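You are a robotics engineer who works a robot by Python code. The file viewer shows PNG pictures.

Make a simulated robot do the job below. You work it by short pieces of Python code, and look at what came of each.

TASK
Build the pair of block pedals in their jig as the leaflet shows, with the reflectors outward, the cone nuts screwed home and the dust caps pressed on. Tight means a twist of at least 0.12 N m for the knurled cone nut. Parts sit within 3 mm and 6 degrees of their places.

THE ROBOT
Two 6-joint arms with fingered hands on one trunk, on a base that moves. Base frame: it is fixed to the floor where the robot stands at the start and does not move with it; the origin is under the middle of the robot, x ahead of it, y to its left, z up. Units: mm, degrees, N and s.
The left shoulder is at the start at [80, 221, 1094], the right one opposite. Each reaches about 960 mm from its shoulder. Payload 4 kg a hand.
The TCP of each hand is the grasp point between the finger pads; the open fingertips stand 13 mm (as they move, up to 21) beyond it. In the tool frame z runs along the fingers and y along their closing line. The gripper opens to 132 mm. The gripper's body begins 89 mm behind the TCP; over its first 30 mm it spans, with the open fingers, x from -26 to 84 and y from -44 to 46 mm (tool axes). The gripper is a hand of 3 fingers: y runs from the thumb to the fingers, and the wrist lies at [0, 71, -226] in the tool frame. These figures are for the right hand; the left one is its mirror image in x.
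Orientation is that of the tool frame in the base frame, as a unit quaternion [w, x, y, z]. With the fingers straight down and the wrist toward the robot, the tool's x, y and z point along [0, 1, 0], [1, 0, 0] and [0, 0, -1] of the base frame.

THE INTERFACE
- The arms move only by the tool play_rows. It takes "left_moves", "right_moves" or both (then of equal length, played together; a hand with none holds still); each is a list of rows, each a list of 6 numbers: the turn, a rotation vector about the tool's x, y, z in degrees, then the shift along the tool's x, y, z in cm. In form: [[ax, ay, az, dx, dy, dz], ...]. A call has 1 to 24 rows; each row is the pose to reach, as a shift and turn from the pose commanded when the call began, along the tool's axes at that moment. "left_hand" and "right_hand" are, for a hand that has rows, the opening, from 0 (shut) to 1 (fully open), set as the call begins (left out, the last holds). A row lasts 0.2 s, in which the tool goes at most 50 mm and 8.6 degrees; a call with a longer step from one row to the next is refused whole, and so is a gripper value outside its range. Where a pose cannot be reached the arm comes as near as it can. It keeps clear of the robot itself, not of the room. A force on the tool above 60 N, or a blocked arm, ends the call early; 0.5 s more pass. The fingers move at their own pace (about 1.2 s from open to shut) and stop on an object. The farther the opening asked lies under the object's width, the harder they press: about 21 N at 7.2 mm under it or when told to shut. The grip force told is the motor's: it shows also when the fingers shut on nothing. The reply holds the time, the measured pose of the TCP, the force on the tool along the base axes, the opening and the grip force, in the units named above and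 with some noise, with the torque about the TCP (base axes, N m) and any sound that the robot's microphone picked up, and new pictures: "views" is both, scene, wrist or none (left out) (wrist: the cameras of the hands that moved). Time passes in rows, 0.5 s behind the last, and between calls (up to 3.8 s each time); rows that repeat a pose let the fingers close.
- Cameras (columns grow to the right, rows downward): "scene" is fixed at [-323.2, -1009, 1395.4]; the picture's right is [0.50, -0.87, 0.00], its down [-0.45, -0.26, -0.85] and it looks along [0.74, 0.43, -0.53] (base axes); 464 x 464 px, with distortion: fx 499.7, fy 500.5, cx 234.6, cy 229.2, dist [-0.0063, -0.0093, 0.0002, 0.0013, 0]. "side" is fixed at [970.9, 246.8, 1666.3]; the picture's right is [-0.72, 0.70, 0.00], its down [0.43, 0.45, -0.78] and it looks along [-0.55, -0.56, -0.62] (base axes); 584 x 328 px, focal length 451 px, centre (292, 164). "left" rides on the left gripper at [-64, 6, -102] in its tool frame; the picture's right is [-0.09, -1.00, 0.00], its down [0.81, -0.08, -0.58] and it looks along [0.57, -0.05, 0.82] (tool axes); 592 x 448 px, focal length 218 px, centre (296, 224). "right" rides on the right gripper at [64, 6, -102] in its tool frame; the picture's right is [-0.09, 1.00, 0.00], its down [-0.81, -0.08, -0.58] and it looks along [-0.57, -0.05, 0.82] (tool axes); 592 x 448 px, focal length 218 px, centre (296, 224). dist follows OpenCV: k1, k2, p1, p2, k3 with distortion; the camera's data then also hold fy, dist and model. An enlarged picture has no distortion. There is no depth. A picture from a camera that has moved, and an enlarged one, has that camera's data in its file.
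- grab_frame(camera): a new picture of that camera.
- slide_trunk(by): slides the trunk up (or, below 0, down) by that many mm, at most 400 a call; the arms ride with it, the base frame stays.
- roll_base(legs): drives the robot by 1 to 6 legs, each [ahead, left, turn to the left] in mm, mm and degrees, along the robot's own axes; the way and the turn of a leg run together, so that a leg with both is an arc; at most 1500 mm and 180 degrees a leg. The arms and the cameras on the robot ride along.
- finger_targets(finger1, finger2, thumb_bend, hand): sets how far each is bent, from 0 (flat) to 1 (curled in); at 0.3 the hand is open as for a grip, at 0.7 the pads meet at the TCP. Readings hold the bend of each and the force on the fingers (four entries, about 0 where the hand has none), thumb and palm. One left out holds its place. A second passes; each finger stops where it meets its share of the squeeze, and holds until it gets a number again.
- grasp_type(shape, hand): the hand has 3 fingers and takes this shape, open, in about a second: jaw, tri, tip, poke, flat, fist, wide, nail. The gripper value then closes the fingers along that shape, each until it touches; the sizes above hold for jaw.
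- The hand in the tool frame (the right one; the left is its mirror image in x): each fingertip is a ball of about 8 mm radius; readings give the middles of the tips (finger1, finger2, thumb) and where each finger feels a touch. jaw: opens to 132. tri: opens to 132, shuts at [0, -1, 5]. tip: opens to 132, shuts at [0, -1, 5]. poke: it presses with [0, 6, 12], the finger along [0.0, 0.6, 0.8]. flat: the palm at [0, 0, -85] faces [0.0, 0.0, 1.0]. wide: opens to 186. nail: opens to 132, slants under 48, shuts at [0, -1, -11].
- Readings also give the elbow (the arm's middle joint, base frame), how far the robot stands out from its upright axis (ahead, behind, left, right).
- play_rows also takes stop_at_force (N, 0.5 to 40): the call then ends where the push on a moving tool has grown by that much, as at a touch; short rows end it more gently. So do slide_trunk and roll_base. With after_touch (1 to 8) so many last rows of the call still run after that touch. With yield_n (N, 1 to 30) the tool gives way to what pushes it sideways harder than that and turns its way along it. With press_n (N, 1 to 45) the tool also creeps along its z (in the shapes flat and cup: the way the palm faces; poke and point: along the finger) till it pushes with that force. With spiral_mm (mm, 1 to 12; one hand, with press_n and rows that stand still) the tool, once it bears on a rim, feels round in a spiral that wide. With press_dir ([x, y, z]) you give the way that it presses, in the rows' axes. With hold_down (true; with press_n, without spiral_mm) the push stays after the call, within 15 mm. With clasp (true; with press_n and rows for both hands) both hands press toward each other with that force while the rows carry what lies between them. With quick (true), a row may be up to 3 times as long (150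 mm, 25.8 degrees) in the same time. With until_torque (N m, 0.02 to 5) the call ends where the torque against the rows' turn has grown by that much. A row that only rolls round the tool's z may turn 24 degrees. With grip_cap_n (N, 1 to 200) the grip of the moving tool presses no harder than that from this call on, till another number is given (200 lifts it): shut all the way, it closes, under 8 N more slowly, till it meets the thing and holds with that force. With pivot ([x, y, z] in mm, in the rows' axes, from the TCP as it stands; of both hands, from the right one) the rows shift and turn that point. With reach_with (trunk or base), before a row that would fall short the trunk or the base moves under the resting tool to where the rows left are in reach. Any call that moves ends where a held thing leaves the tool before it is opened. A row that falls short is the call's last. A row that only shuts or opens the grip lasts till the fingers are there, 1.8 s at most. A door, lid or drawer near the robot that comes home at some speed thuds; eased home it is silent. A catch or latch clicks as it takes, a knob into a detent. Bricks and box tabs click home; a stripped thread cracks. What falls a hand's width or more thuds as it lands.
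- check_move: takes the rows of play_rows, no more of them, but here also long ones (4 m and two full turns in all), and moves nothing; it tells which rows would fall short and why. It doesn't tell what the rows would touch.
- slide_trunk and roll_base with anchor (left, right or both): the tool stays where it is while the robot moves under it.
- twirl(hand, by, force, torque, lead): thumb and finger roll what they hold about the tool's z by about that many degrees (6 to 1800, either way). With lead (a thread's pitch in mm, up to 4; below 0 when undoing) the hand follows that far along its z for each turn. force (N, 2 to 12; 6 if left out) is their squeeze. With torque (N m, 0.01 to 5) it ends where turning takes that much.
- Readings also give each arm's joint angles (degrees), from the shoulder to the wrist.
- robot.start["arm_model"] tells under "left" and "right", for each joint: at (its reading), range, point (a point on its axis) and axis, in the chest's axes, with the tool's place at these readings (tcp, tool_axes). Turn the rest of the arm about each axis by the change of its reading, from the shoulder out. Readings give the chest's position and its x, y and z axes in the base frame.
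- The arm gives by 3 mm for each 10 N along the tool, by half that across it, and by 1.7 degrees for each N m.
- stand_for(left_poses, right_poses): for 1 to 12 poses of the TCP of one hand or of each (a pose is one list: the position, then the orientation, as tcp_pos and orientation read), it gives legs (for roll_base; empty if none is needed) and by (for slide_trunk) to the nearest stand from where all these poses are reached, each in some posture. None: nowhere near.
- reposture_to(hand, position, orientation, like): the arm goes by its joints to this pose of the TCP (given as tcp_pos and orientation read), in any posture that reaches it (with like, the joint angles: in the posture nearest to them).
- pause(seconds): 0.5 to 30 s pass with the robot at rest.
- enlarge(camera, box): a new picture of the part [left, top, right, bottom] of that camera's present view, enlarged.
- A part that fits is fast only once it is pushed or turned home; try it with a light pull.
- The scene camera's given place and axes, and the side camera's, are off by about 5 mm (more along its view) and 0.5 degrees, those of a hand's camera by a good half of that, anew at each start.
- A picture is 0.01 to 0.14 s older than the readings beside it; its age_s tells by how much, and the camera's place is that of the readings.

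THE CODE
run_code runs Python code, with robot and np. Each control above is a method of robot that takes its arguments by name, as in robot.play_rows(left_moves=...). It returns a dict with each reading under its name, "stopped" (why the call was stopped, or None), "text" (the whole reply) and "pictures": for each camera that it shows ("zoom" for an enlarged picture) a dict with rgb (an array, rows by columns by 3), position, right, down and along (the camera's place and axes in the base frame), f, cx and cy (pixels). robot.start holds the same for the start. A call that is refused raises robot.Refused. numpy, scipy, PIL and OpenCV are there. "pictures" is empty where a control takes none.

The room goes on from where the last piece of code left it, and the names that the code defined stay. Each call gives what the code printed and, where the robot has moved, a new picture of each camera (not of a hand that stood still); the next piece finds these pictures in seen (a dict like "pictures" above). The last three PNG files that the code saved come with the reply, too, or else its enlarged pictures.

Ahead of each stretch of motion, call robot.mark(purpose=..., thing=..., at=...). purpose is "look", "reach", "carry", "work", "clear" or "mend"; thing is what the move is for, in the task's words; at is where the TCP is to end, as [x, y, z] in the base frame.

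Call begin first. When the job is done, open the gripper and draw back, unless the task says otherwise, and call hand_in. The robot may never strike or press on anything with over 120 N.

Request:
begin()

```text
The code runs in /workdir/runs/start0.
time_s: 0.0
left_tcp_pos: [727.9, 220.4, 488.8]
left_orientation: [0.175, 0.686, 0.685, 0.174]
left_wrist_force: [0.0, -0.7, -0.4]
left_wrist_torque: [0.02, 0.01, -0.01]
left_finger_gap: 131.8
left_grasp_force: 0.0
left_shape: jaw
left_bend: [0.3, 0.3, 0.3]
left_finger forces: [0.0, 0.0, 0.0, 0.0, 0.0, 0.0]
left_fingertips: [[-12.4, 74.9, 4.5], [12.0, 74.0, 4.0], [0.0, -74.5, 4.5]]
left_joint angles: [0.0, 41.2, 0.0, 35.8, 0.0, -88.2, 0.0]
left_elbow: [354.1, 219.3, 835.1]
right_tcp_pos: [224.0, -348.4, 1130.1]
right_orientation: [-0.001, 0.707, 0.708, -0.002]
right_wrist_force: [-1.0, -0.7, -0.7]
right_wrist_torque: [0.02, 0.01, 0.03]
right_finger_gap: 131.9
right_grasp_force: 0.0
right_shape: jaw
right_bend: [0.3, 0.3, 0.3]
right_finger forces: [0.0, 0.1, 0.0, 0.1, 0.0, 0.0]
right_fingertips: [[11.9, 74.0, 6.0], [-11.9, 73.6, 5.5], [0.5, -75.8, 4.3]]
right_joint angles: [30.8, 75.5, 0.0, 132.2, 21.3, 114.9, -15.2]
right_elbow: [399.9, -412.2, 1038.5]
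trunk travel left (down, up): [-346.0, 494.0]
robot x, y, heading: [1.8, 2.5, -0.2]
stands out: [807.0, 290.0, 292.0, 488.0]
chest position: [4.6, -0.8, 1093.0]
chest axes: [[1.0, 0.0, -0.0032], [0.0, 1.0, 0.0007], [0.0032, -0.0007, 1.0]]
at 0 s; pictures: scene, right, left, side
```

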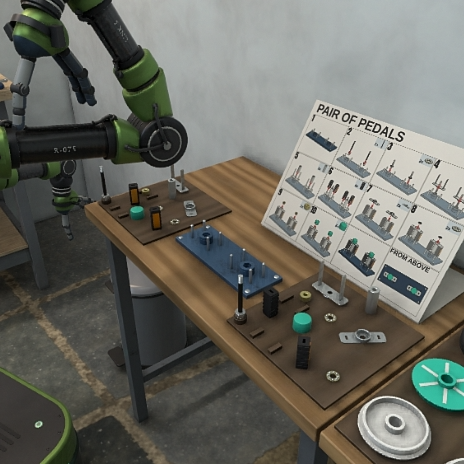

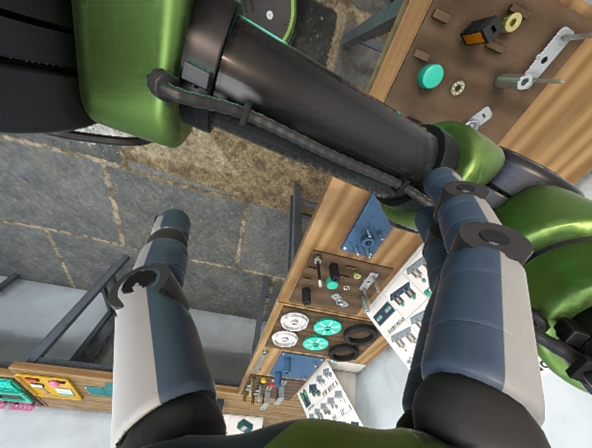

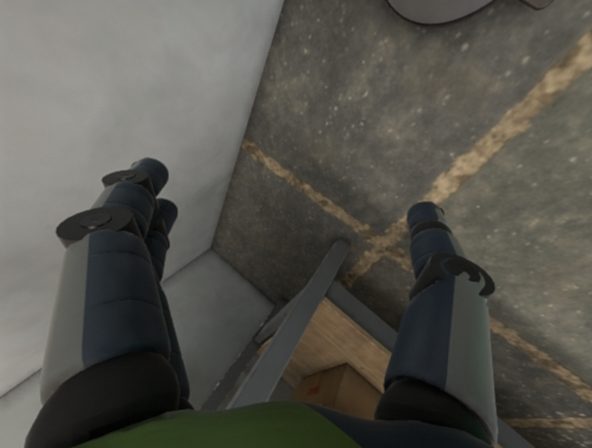

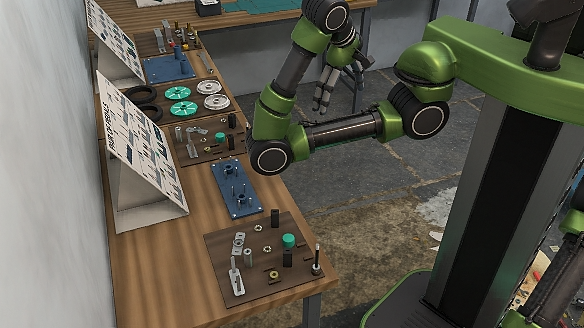

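```python
from PIL import Image
import cv2, json
print(robot.start.keys())
print(robot.start['arm_model'])
def sv(p,name,scale=1):
    im=Image.fromarray(np.asarray(p['rgb']).astype(np.uint8))
    if scale!=1: im=im.resize((int(im.width*scale),int(im.height*scale)),Image.LANCZOS)
    im.save(name)
r=robot.enlarge(camera='scene',box=[255,90,464,330]); p=r['pictures']['zoom']; print(p['rgb'].shape,{k:v for k,v in p.items() if k!='rgb'}); sv(p,'a.png')
r=robot.enlarge(camera='scene',box=[220,250,430,420]); p=r['pictures']['zoom']; sv(p,'b.png')
r=robot.enlarge(camera='scene',box=[85,150,295,310]); p=r['pictures']['zoom']; sv(p,'c.png')
```

```text
dict_keys(['stopped', 'text', 'time_s', 'left_tcp_pos', 'left_orientation', 'left_wrist_force', 'left_wrist_torque', 'left_finger_gap', 'left_grasp_force', 'left_shape', 'left_bend', 'left_finger forces', 'left_fingertips', 'left_joint angles', 'left_elbow', 'right_tcp_pos', 'right_orientation', 'right_wrist_force', 'right_wrist_torque', 'right_finger_gap', 'right_grasp_force', 'right_shape', 'right_bend', 'right_finger forces', 'right_fingertips', 'right_joint angles', 'right_elbow', 'trunk travel left (down, up)', 'robot x, y, heading', 'stands out', 'chest position', 'chest axes', 'pictures', 'arm_model'])
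{'left': {'at': [0.0, 41.16, 0.0, 35.82, 0.0, -88.21, 0.01], 'range': [[-107.0, 107.0], [-66.0, 124.0], [0.0, 0.0], [2.0, 147.0], [-164.0, 164.0], [-115.0, 115.0], [-172.0, 172.0]], 'point': [[76.2, 221.7, 103.8], [76.5, 221.6, 0.2], [150.8, 221.6, -84.2], [352.7, 221.4, -256.3], [451.0, 221.4, -317.6], [677.7, 221.4, -369.3], [664.3, 221.3, -438.0]], 'axis': [[-0.0032, 0.0007, 1.0], [0.0, -1.0, 0.0007], [0.0, 0.0, 0.0], [0.0, -1.0, 0.0007], [-0.975, 0.0001, 0.2223], [0.0, -1.0, 0.0007], [0.1918, 0.0007, 0.9814]], 'slides': [False, False, False, False, False, False, False], 'tcp': [725.0, 221.2, -600.9], 'tool_axes': [[-0.0002, 1.0, -0.0007], [0.8751, 0.0005, 0.484], [0.484, -0.0005, -0.8751]]}, 'right': {'at': [30.79, 75.55, 0.0, 132.23, 21.32, 114.88, -15.17], 'range': [[-107.0, 107.0], [-66.0, 124.0], [0.0, 0.0], [2.0, 147.0], [-164.0, 164.0], [-115.0, 115.0], [-172.0, 172.0]], 'point': [[76.2, -220.0, 104.1], [76.5, -220.0, 0.5], [170.2, -275.8, -27.2], [396.8, -410.8, -55.1], [381.5, -401.8, 59.3], [287.7, -346.2, 264.8], [242.9, -346.3, 211.0]], 'axis': [[0.0032, -0.0007, -1.0], [-0.5118, -0.8591, -0.001], [0.0, 0.0, 0.0], [-0.5118, -0.8591, -0.001], [-0.4031, 0.2392, 0.8833], [-0.201, -0.9648, 0.1695], [-0.6403, -0.0015, -0.7681]], 'slides': [False, False, False, False, False, False, False], 'tcp': [217.7, -346.6, 38.9], 'tool_axes': [[0.0001, 1.0, -0.002], [1.0, -0.0001, 0.0032], [0.0032, -0.002, -1.0]]}}
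(464, 464, 3) {'position': array([ -323.2, -1009. ,  1395.4]), 'right': array([ 0.5014, -0.8652,  0.    ]), 'down': array([-0.4547, -0.2635, -0.8508]), 'along': array([ 0.7361,  0.4266, -0.5255]), 'f': 966.7, 'cx': 5.3, 'cy': 269.2, 'age_s': 0.049}
at 0 s; pictures: a.png, b.png, c.png
```

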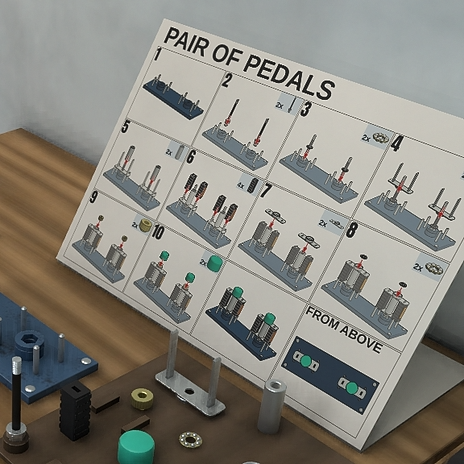

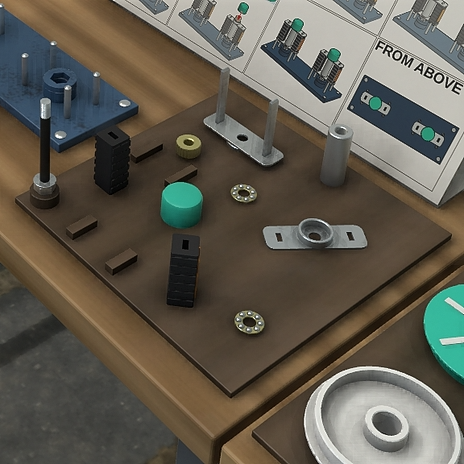

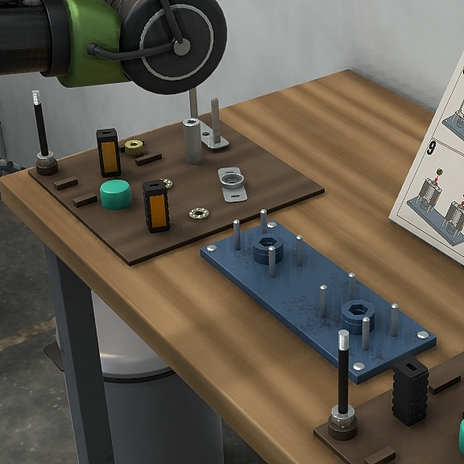

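```python
def zoom(cam,box,name=None,scale=1):
    r=robot.enlarge(camera=cam,box=[int(b) for b in box]); p=r['pictures']['zoom']
    if name: sv(p,name,scale)
    return p
def mosaic(ps,name,cols=2,scale=1.0):
    ims=[np.asarray(p['rgb']).astype(np.uint8) if isinstance(p,dict) else p for p in ps]
    h=max(i.shape[0] for i in ims); w=max(i.shape[1] for i in ims)
    rows=(len(ims)+cols-1)//cols
    M=np.zeros((rows*h,cols*w,3),np.uint8)
    for k,i in enumerate(ims):
        M[(k//cols)*h:(k//cols)*h+i.shape[0],(k%cols)*w:(k%cols)*w+i.shape[1]]=i
    im=Image.fromarray(M)
    if scale!=1: im=im.resize((int(im.width*scale),int(im.height*scale)),Image.LANCZOS)
    im.save(name)
ps=[zoom('scene',b) for b in ([295,105,365,175],[335,118,405,188],[370,132,440,202],[404,150,464,210])]
mosaic(ps,'a.png',2,1.3)
ps=[zoom('scene',b) for b in ([280,145,350,215],[315,165,385,235],[350,180,420,250],[394,200,464,270])]
mosaic(ps,'b.png',2,1.3)
ps=[zoom('scene',b) for b in ([260,185,330,255],[295,205,365,275],[330,225,400,295],[372,245,442,315])]
mosaic(ps,'c.png',2,1.3)
```

```text
at 0 s; pictures: a.png, b.png, c.png
```

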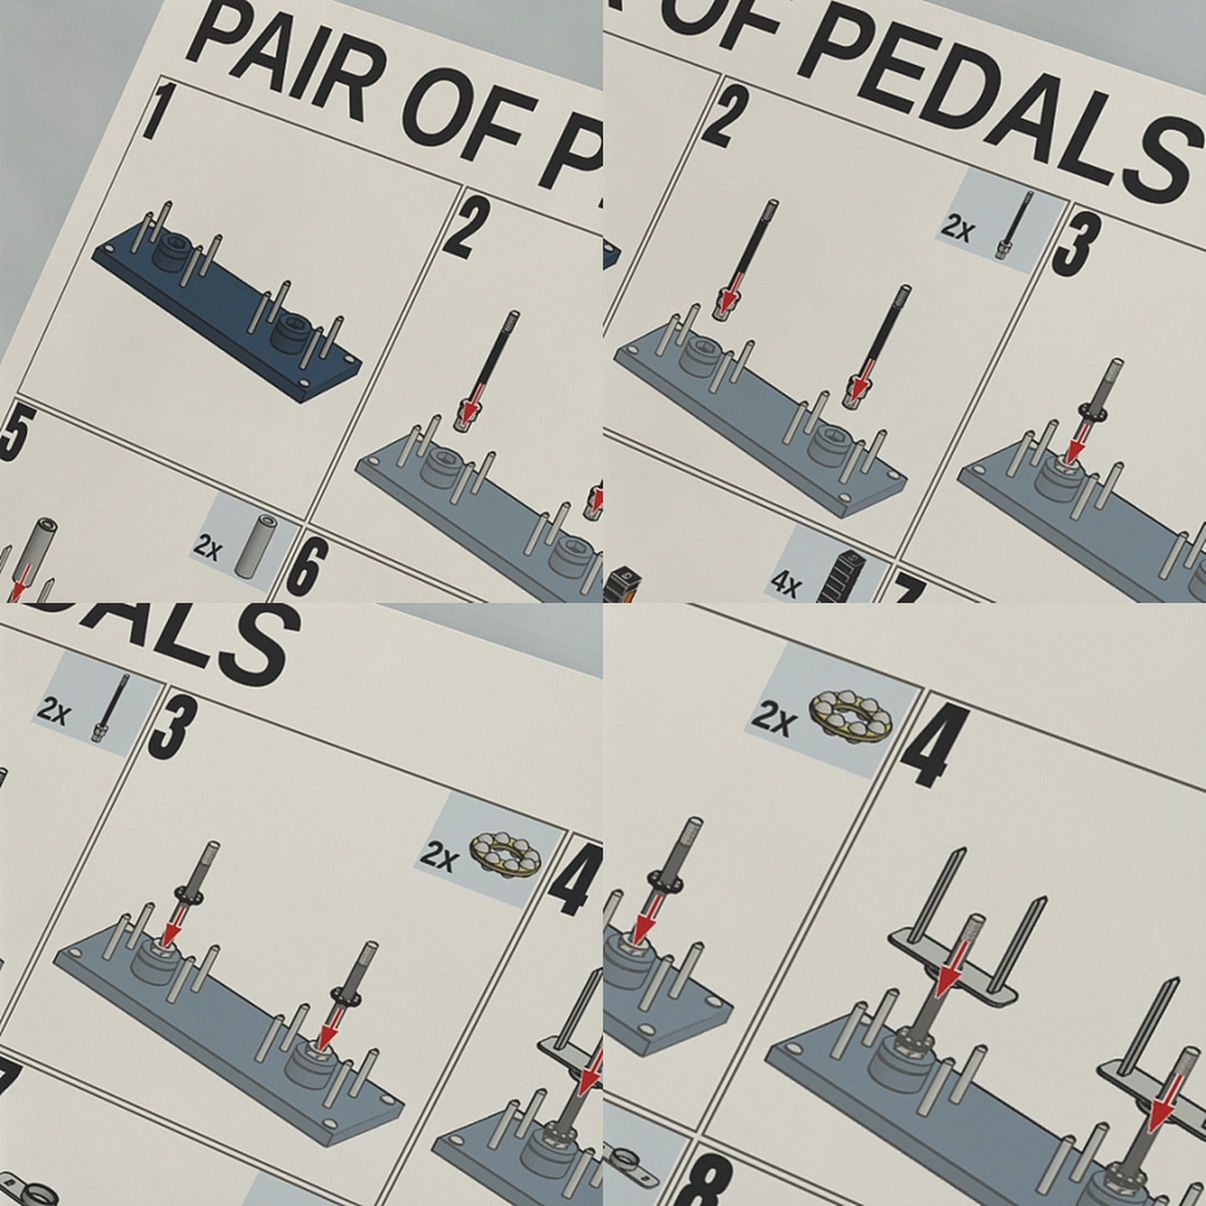

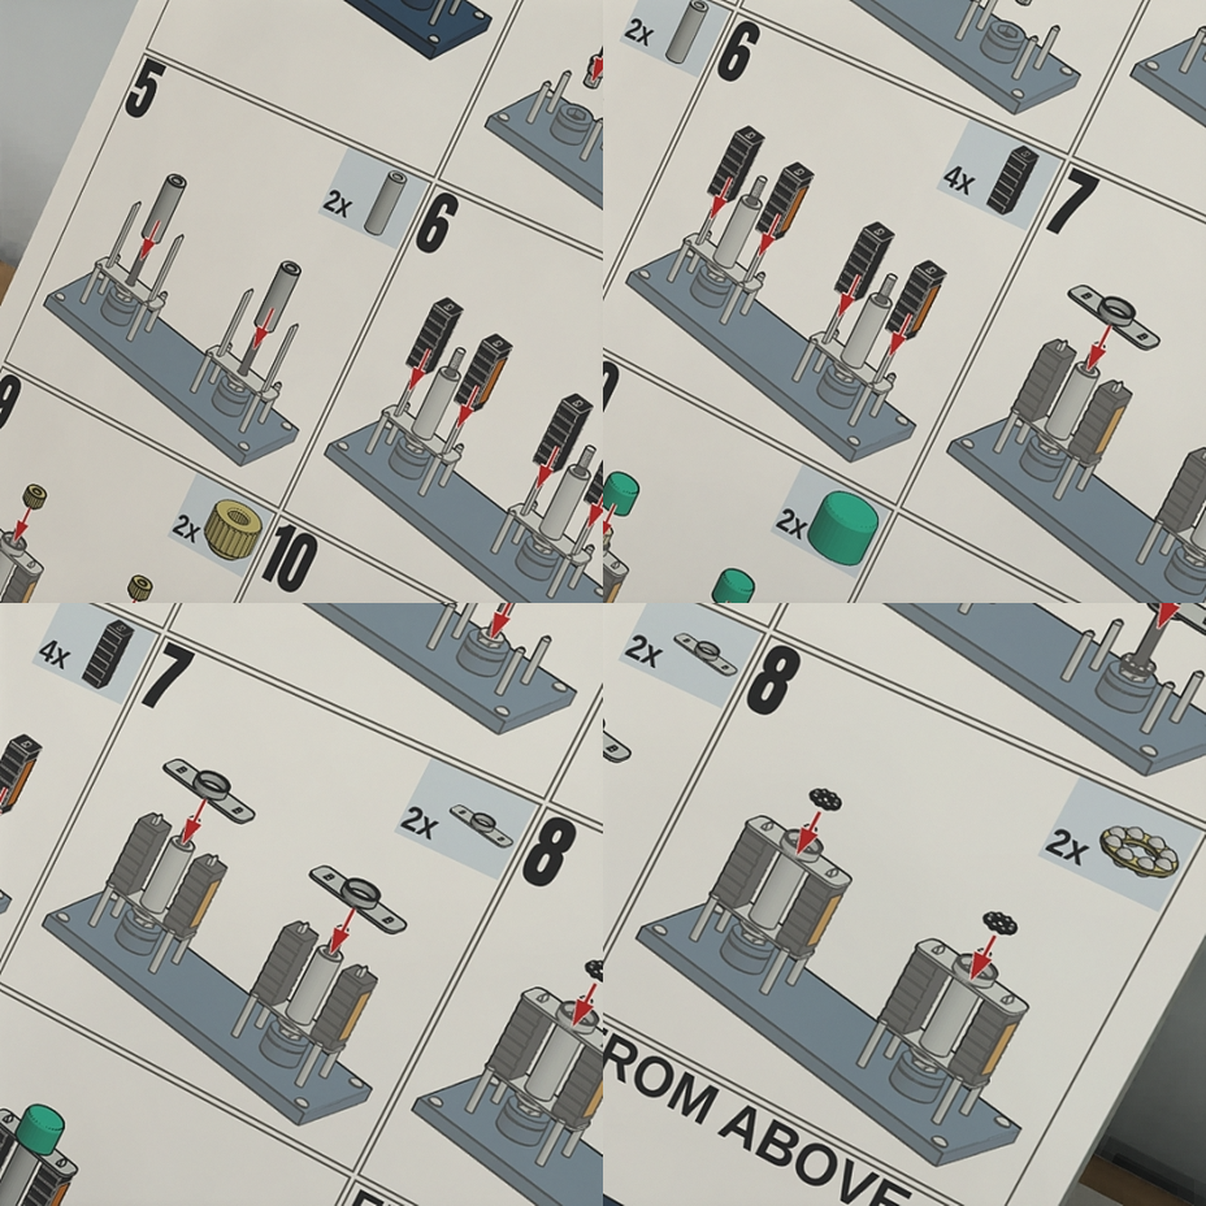

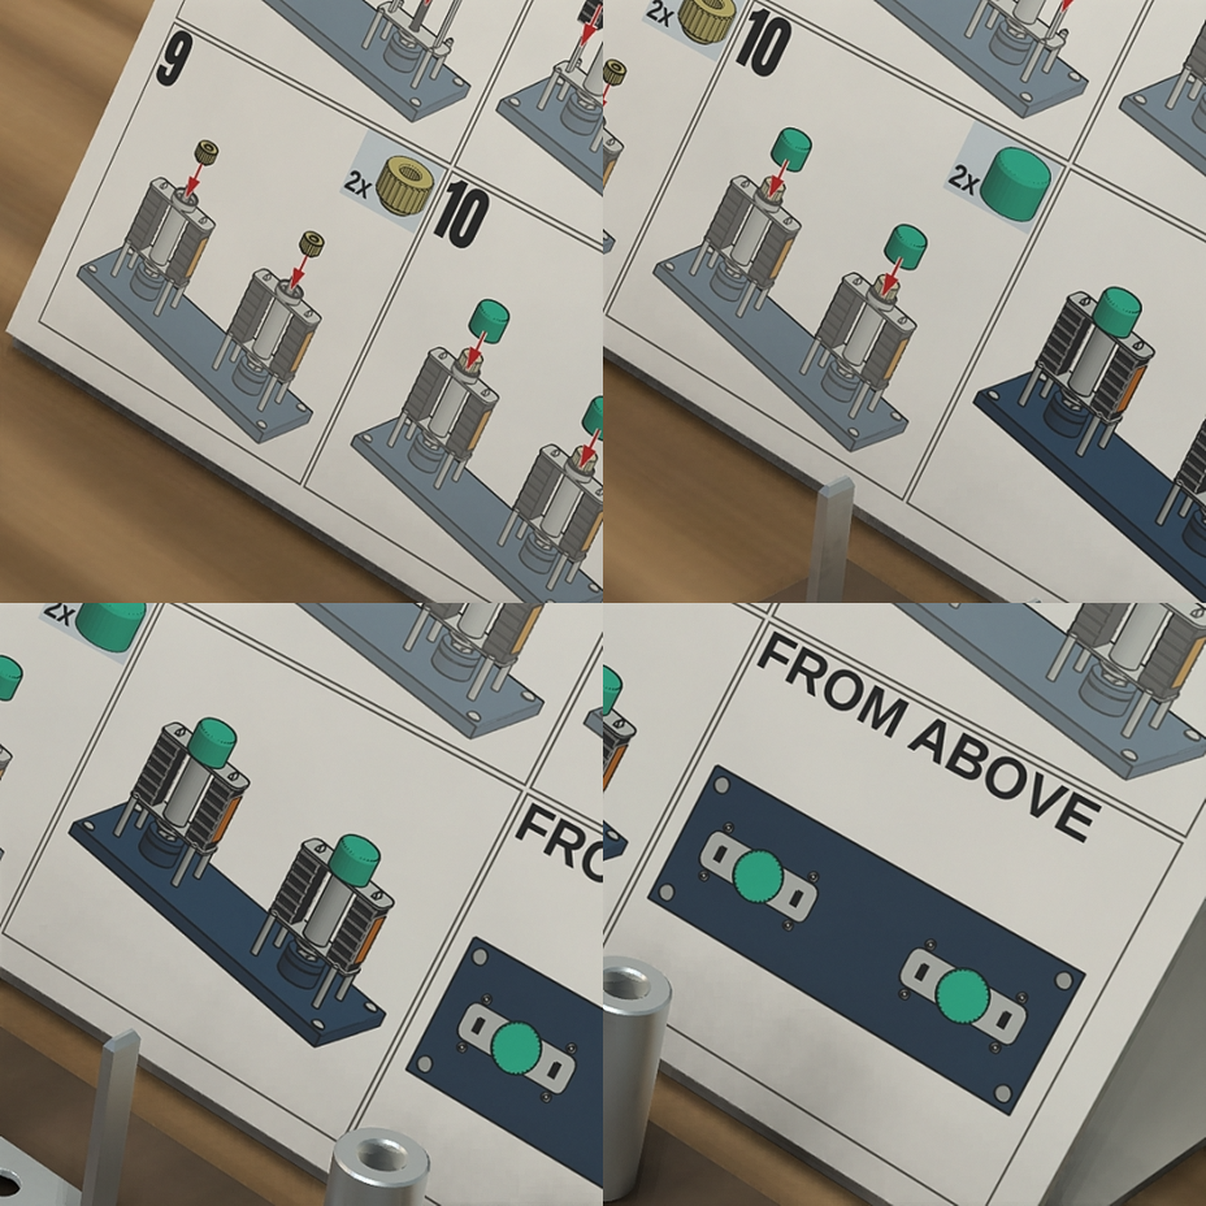

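```python
ps=[zoom('scene',b) for b in ([222,262,292,332],[285,262,355,332],[235,315,315,395],[315,280,395,360])]
mosaic(ps,'a.png',2,1.3)
ps=[zoom('scene',b) for b in ([90,160,160,230],[140,160,210,230],[170,212,230,272],[220,240,285,305])]
mosaic(ps,'b.png',2,1.3)
ps=[zoom('side',b) for b in ([200,200,340,310],[195,150,285,225],[160,105,260,175],[220,240,330,300])]
print([p['rgb'].shape for p in ps])
mosaic(ps,'c.png',2,1.3)
```

```text
[(328, 584, 3), (328, 584, 3), (328, 584, 3), (328, 584, 3)]
at 0 s; pictures: a.png, b.png, c.png
```

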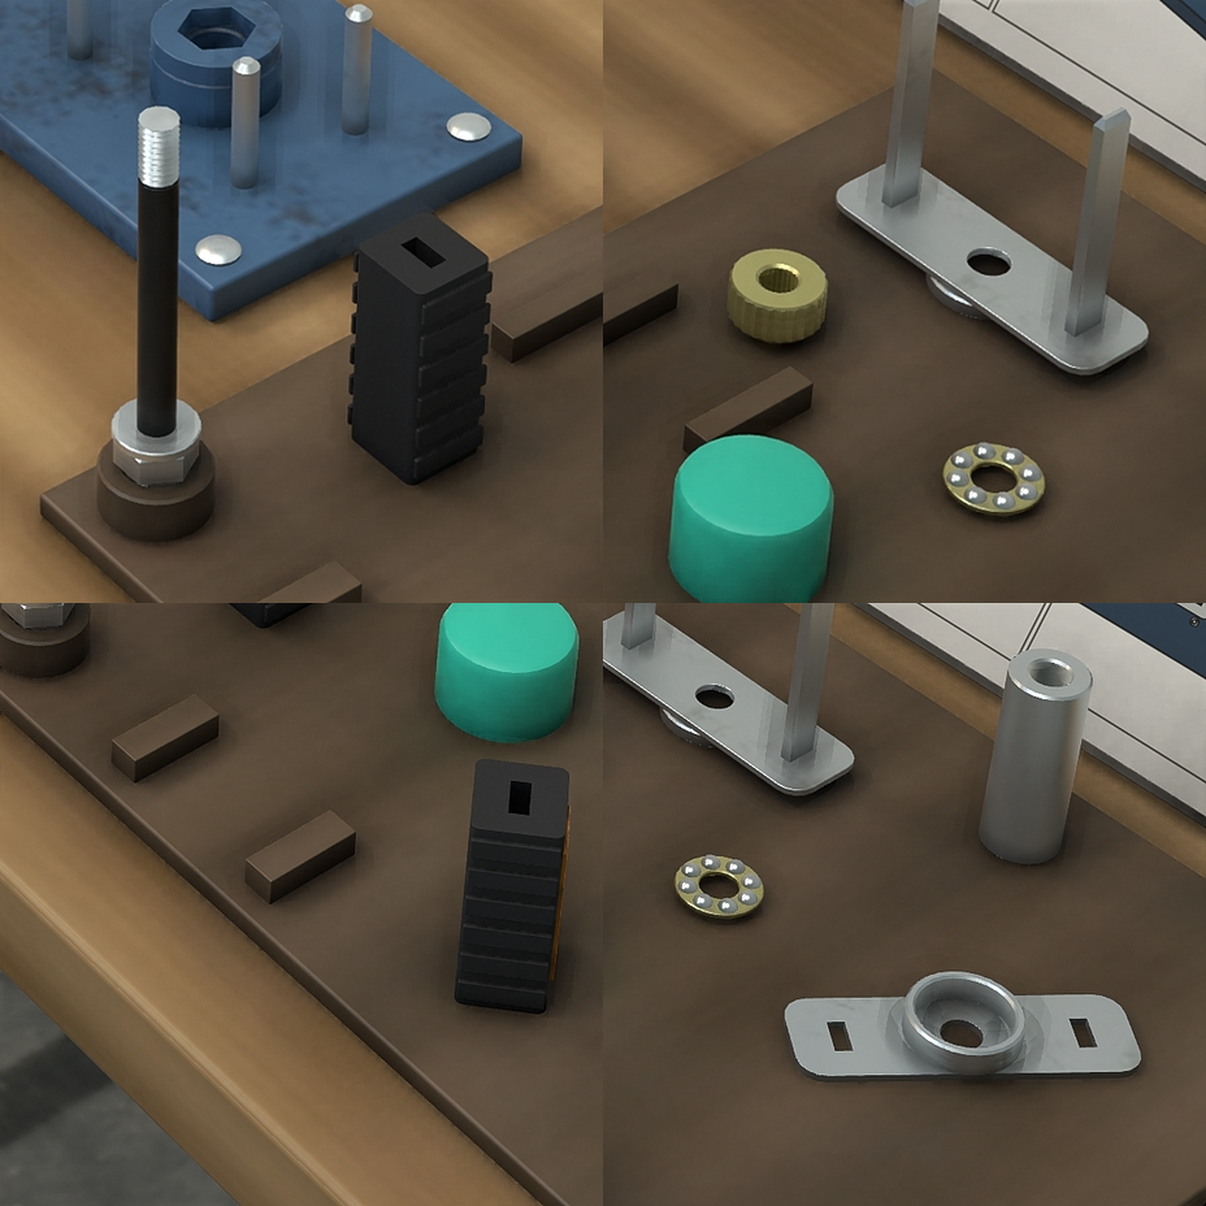

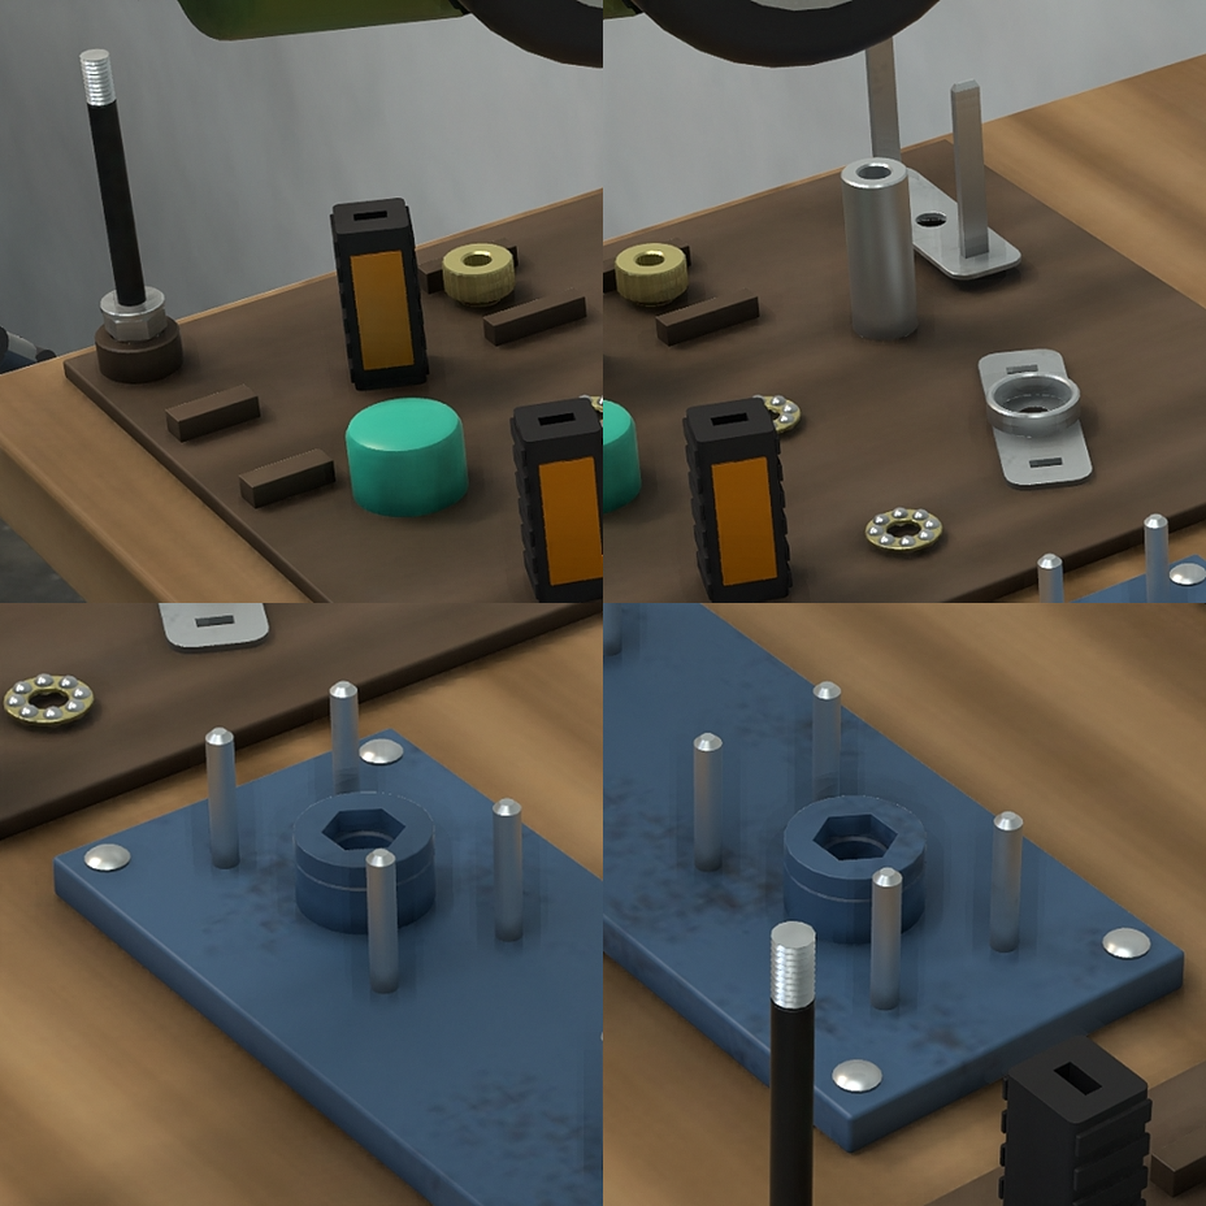

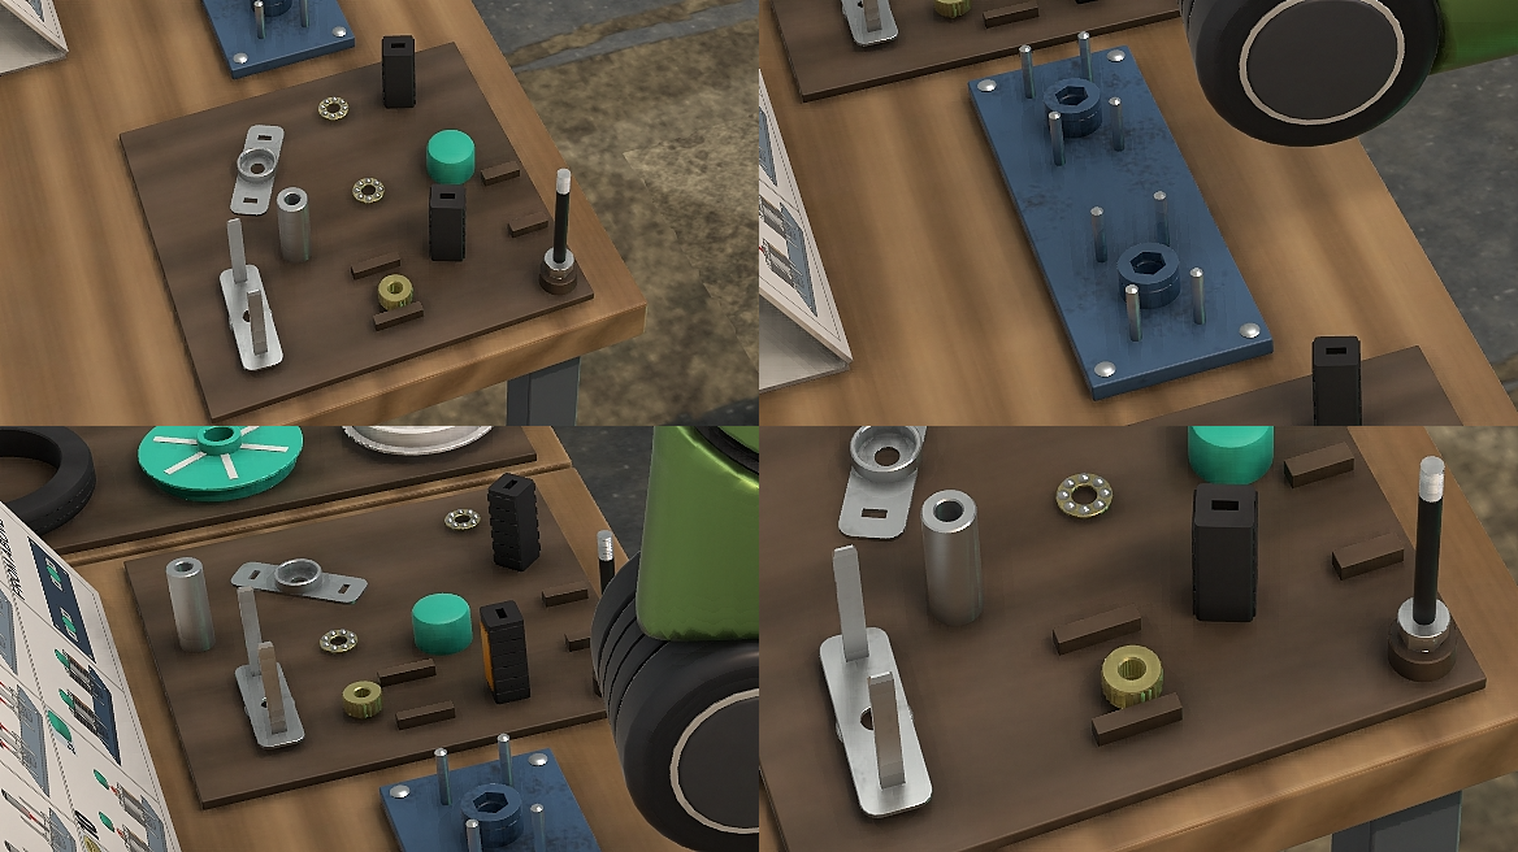

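```python
from scipy.spatial.transform import Rotation as Rot
from scipy.optimize import least_squares
np.set_printoptions(precision=2,suppress=True,linewidth=160)
def Rcam(p): return np.array([p['right'],p['down'],p['along']],float)
def ray(p,u,v):
    d=Rcam(p).T@np.array([(u-p['cx'])/p['f'],(v-p['cy'])/p['f'],1.0]); return np.array(p['position'],float),d/np.linalg.norm(d)
def proj(p,P):
    X=(np.asarray(P,float)-p['position'])@Rcam(p).T
    return np.stack([X[...,0]/X[...,2]*p['f']+p['cx'],X[...,1]/X[...,2]*p['f']+p['cy']],-1)
def tri(rays):
    A=np.zeros((3,3));b=np.zeros(3)
    for o,d in rays:
        M=np.eye(3)-np.outer(d,d);A+=M;b+=M@o
    P=np.linalg.solve(A,b)
    return P,[float(np.linalg.norm(np.cross(P-o,d))) for o,d in rays]
def onz(p,u,v,z):
    o,d=ray(p,u,v); return o+d*(z-o[2])/d[2]
A=[zoom('scene',b) for b in ([222,262,292,332],[285,262,355,332],[235,315,315,395],[315,280,395,360])]
B=[zoom('scene',b) for b in ([90,160,160,230],[140,160,210,230],[170,212,230,272],[220,240,285,305])]
C=[zoom('side',b) for b in ([200,200,340,310],[195,150,285,225],[160,105,260,175],[220,240,330,300])]
def mr(L,x,y,s=1.3):
    h,w=L[0]['rgb'].shape[:2]
    x=(x+.5)/s-.5;y=(y+.5)/s-.5
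    k=int(y//h)*2+int(x//w)
    return ray(L[k],x%w,y%h)
F={'riv_LN':((B,107,857),(C,1249,330)),'riv_LF':((B,380,751),(C,1104,369)),'riv_RN':((B,857,1076),(C,1116,56)),'riv_RF':((B,1127,943),(C,987,86)),
'pinL_LN':((B,219,733),(C,1197,271)),'pinL_LF':((B,343,687),(C,1132,288)),'pinL_RN':((B,380,854),(C,1160,195)),'pinL_RF':((B,507,804),(C,1097,211)),
'pinR_LN':((B,707,738),(C,1115,101)),'pinR_LF':((B,827,687),(C,1055,116)),'pinR_RN':((B,887,873),(C,1084,35)),'pinR_RF':((B,1008,817),(C,1025,48)),
'sockL':((B,364,829),(C,1148,263)),'sockR':((B,855,836),(C,1072,96)),
'spL_top':((B,95,55),(C,1432,465)),'spR_top':((A,159,118),(C,604,536)),
'blkL1':((B,370,215),(C,1226,505)),'blkL2':((B,558,418),(C,398,45)),'blkR1':((A,423,252),(C,502,612)),'blkR2':((A,520,798),(C,511,484)),
'nutL':((B,478,260),(C,1132,665)),'nutR':((A,778,276),(C,362,692)),
'capL':((B,405,424),(C,450,146)),'capR':((A,753,484),(C,441,609)),
'tubeL':((B,874,172),(C,949,510)),'tubeR':((A,1050,674),(C,184,566)),
'ringL1':((B,903,529),(C,333,108)),'ringR1':((A,993,477),(C,338,640)),
'endL':((B,1033,397),(C,257,162)),'endR':((A,963,1011),(C,298,572)),
'barL_R':((B,964,86),(C,844,549)),'barR_R':((A,1112,115),(C,246,590)),
'inL_hole':((B,931,219),(C,871,719)),'inR_hole':((A,988,262),(C,266,705)),
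'trayL_NL':((B,65,362),(C,1486,680)),'trayR_NL':((A,41,497),None)}
for k,(a,b) in F.items():
    if b is None: continue
    P,e=tri([mr(*a),mr(*b)]); print(k,P,np.round(e,1))
```

```text
riv_LN [ 414.37 -448.63  807.97] [2.8 2.8]
riv_LF [ 481.03 -476.02  808.28] [2.8 2.8]
riv_RN [ 325.65 -662.63  806.53] [2. 2.]
riv_RF [ 392.27 -690.2   806.85] [1.8 1.8]
pinL_LN [ 426.62 -470.69  839.65] [2.3 2.3]
pinL_LF [ 456.18 -482.97  839.63] [2.3 2.3]
pinL_RN [ 404.06 -525.87  839.16] [2.2 2.2]
pinL_RF [ 433.73 -538.17  839.12] [2.1 2.1]
pinR_LN [ 373.69 -599.45  838.68] [2. 2.]
pinR_LF [ 403.3  -611.66  838.48] [1.7 1.7]
pinR_RN [ 350.55 -655.06  838.47] [1.8 1.8]
pinR_RF [ 380.04 -667.47  838.69] [1.8 1.8]
sockL [ 430.   -504.8   824.41] [2.3 2.3]
sockR [ 376.59 -633.71  823.8 ] [1.9 1.9]
spL_top [ 457.68 -194.55  900.94] [3.3 3.3]
spR_top [ 254.06 -687.62  898.26] [1.9 1.9]
blkL1 [ 489.77 -258.05  854.18] [3. 3.]
blkL2 [ 424.28 -374.53  853.75] [2.7 2.7]
blkR1 [ 295.06 -725.26  852.39] [1.8 1.8]
blkR2 [ 213.94 -821.35  851.29] [1.5 1.5]
nutL [ 538.66 -252.86  817.06] [3.1 3.1]
nutR [ 361.57 -763.23  815.02] [1.7 1.7]
capL [ 442.14 -306.02  823.84] [3.1 3.1]
capR [ 291.48 -787.36  821.65] [1.5 1.5]
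tubeL [ 558.63 -321.61  854.11] [2.8 2.8]
tubeR [ 389.6  -877.06  852.04] [1.4 1.4]
ringL1 [ 464.4  -396.57  806.56] [3. 3.]
ringR1 [ 335.89 -822.4   805.14] [1.9 1.9]
endL [ 534.1  -390.81  811.88] [2.7 2.7]
endR [ 317.72 -885.42  810.41] [1.4 1.4]
barL_R [ 599.69 -324.8   865.36] [2.9 2.9]
barR_R [ 386.72 -821.64  862.86] [0.8 0.8]
inL_hole [ 612.59 -300.46  810.58] [3.4 3.4]
inR_hole [ 398.58 -797.46  807.17] [2.2 2.2]
trayL_NL [ 449.01 -172.78  802.97] [3.3 3.3]
at 0 s; pictures: 038_zoom.png, 039_zoom.png, 040_zoom.png
```

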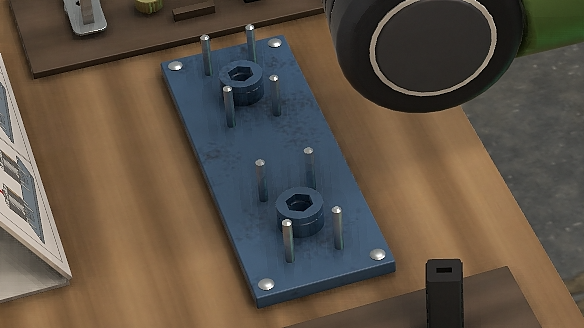

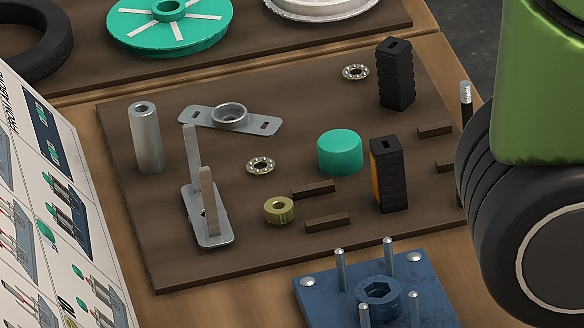

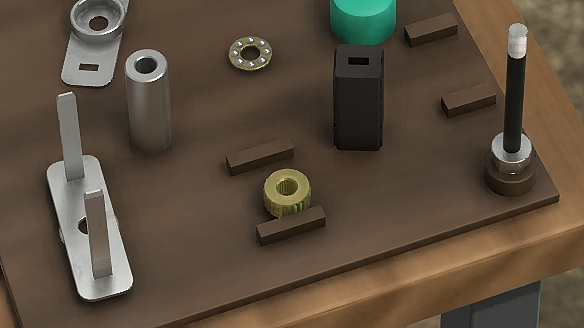

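```python
ps=[zoom('scene',b) for b in ([15,30,115,130],[40,170,110,250])]
ps+= [zoom('side',b) for b in ([295,40,385,125],[305,80,345,120])]
mosaic(ps,'a.png',2,1.3)
ps=[zoom('left',b) for b in ([50,130,250,330],[370,170,520,330])]+[zoom('right',b) for b in ([100,190,250,340],[390,150,560,330])]
mosaic(ps,'b.png',2,1.2)
print(robot.start['text'])
print({k:v for k,v in robot.start['pictures']['right'].items() if k!='rgb'})
print({k:v for k,v in robot.start['pictures']['scene'].items() if k!='rgb'})
```

```text
time_s: 0.0
left_tcp_pos: [727.9, 220.4, 488.8]
left_orientation: [0.175, 0.686, 0.685, 0.174]
left_wrist_force: [0.0, -0.7, -0.4]
left_wrist_torque: [0.02, 0.01, -0.01]
left_finger_gap: 131.8
left_grasp_force: 0.0
left_shape: jaw
left_bend: [0.3, 0.3, 0.3]
left_finger forces: [0.0, 0.0, 0.0, 0.0, 0.0, 0.0]
left_fingertips: [[-12.4, 74.9, 4.5], [12.0, 74.0, 4.0], [0.0, -74.5, 4.5]]
left_joint angles: [0.0, 41.2, 0.0, 35.8, 0.0, -88.2, 0.0]
left_elbow: [354.1, 219.3, 835.1]
right_tcp_pos: [224.0, -348.4, 1130.1]
right_orientation: [-0.001, 0.707, 0.708, -0.002]
right_wrist_force: [-1.0, -0.7, -0.7]
right_wrist_torque: [0.02, 0.01, 0.03]
right_finger_gap: 131.9
right_grasp_force: 0.0
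right_shape: jaw
right_bend: [0.3, 0.3, 0.3]
right_finger forces: [0.0, 0.1, 0.0, 0.1, 0.0, 0.0]
right_fingertips: [[11.9, 74.0, 6.0], [-11.9, 73.6, 5.5], [0.5, -75.8, 4.3]]
right_joint angles: [30.8, 75.5, 0.0, 132.2, 21.3, 114.9, -15.2]
right_elbow: [399.9, -412.2, 1038.5]
trunk travel left (down, up): [-346.0, 494.0]
robot x, y, heading: [1.8, 2.5, -0.2]
stands out: [807.0, 290.0, 292.0, 488.0]
chest position: [4.6, -0.8, 1093.0]
chest axes: [[1.0, 0.0, -0.0032], [0.0, 1.0, 0.0007], [0.0032, -0.0007, 1.0]]
{'position': array([ 232.1, -284.4, 1232.6]), 'right': array([ 1.  , -0.09, -0.  ]), 'down': array([-0.07, -0.81,  0.58]), 'along': array([-0.05, -0.57, -0.82]), 'f': 218.3, 'cx': 296.0, 'cy': 224.0, 'age_s': 0.038}
{'position': array([ -323.2, -1009. ,  1395.4]), 'right': array([ 0.5 , -0.87,  0.  ]), 'down': array([-0.45, -0.26, -0.85]), 'along': array([ 0.74,  0.43, -0.53]), 'f': 499.7, 'cx': 234.6, 'cy': 229.2, 'fy': 500.5, 'dist': array([-0.01, -0.01,  0.  ,  0.  ,  0.  ]), 'model': 'radial', 'age_s': 0.049}
at 0 s; pictures: a.png, b.png
```

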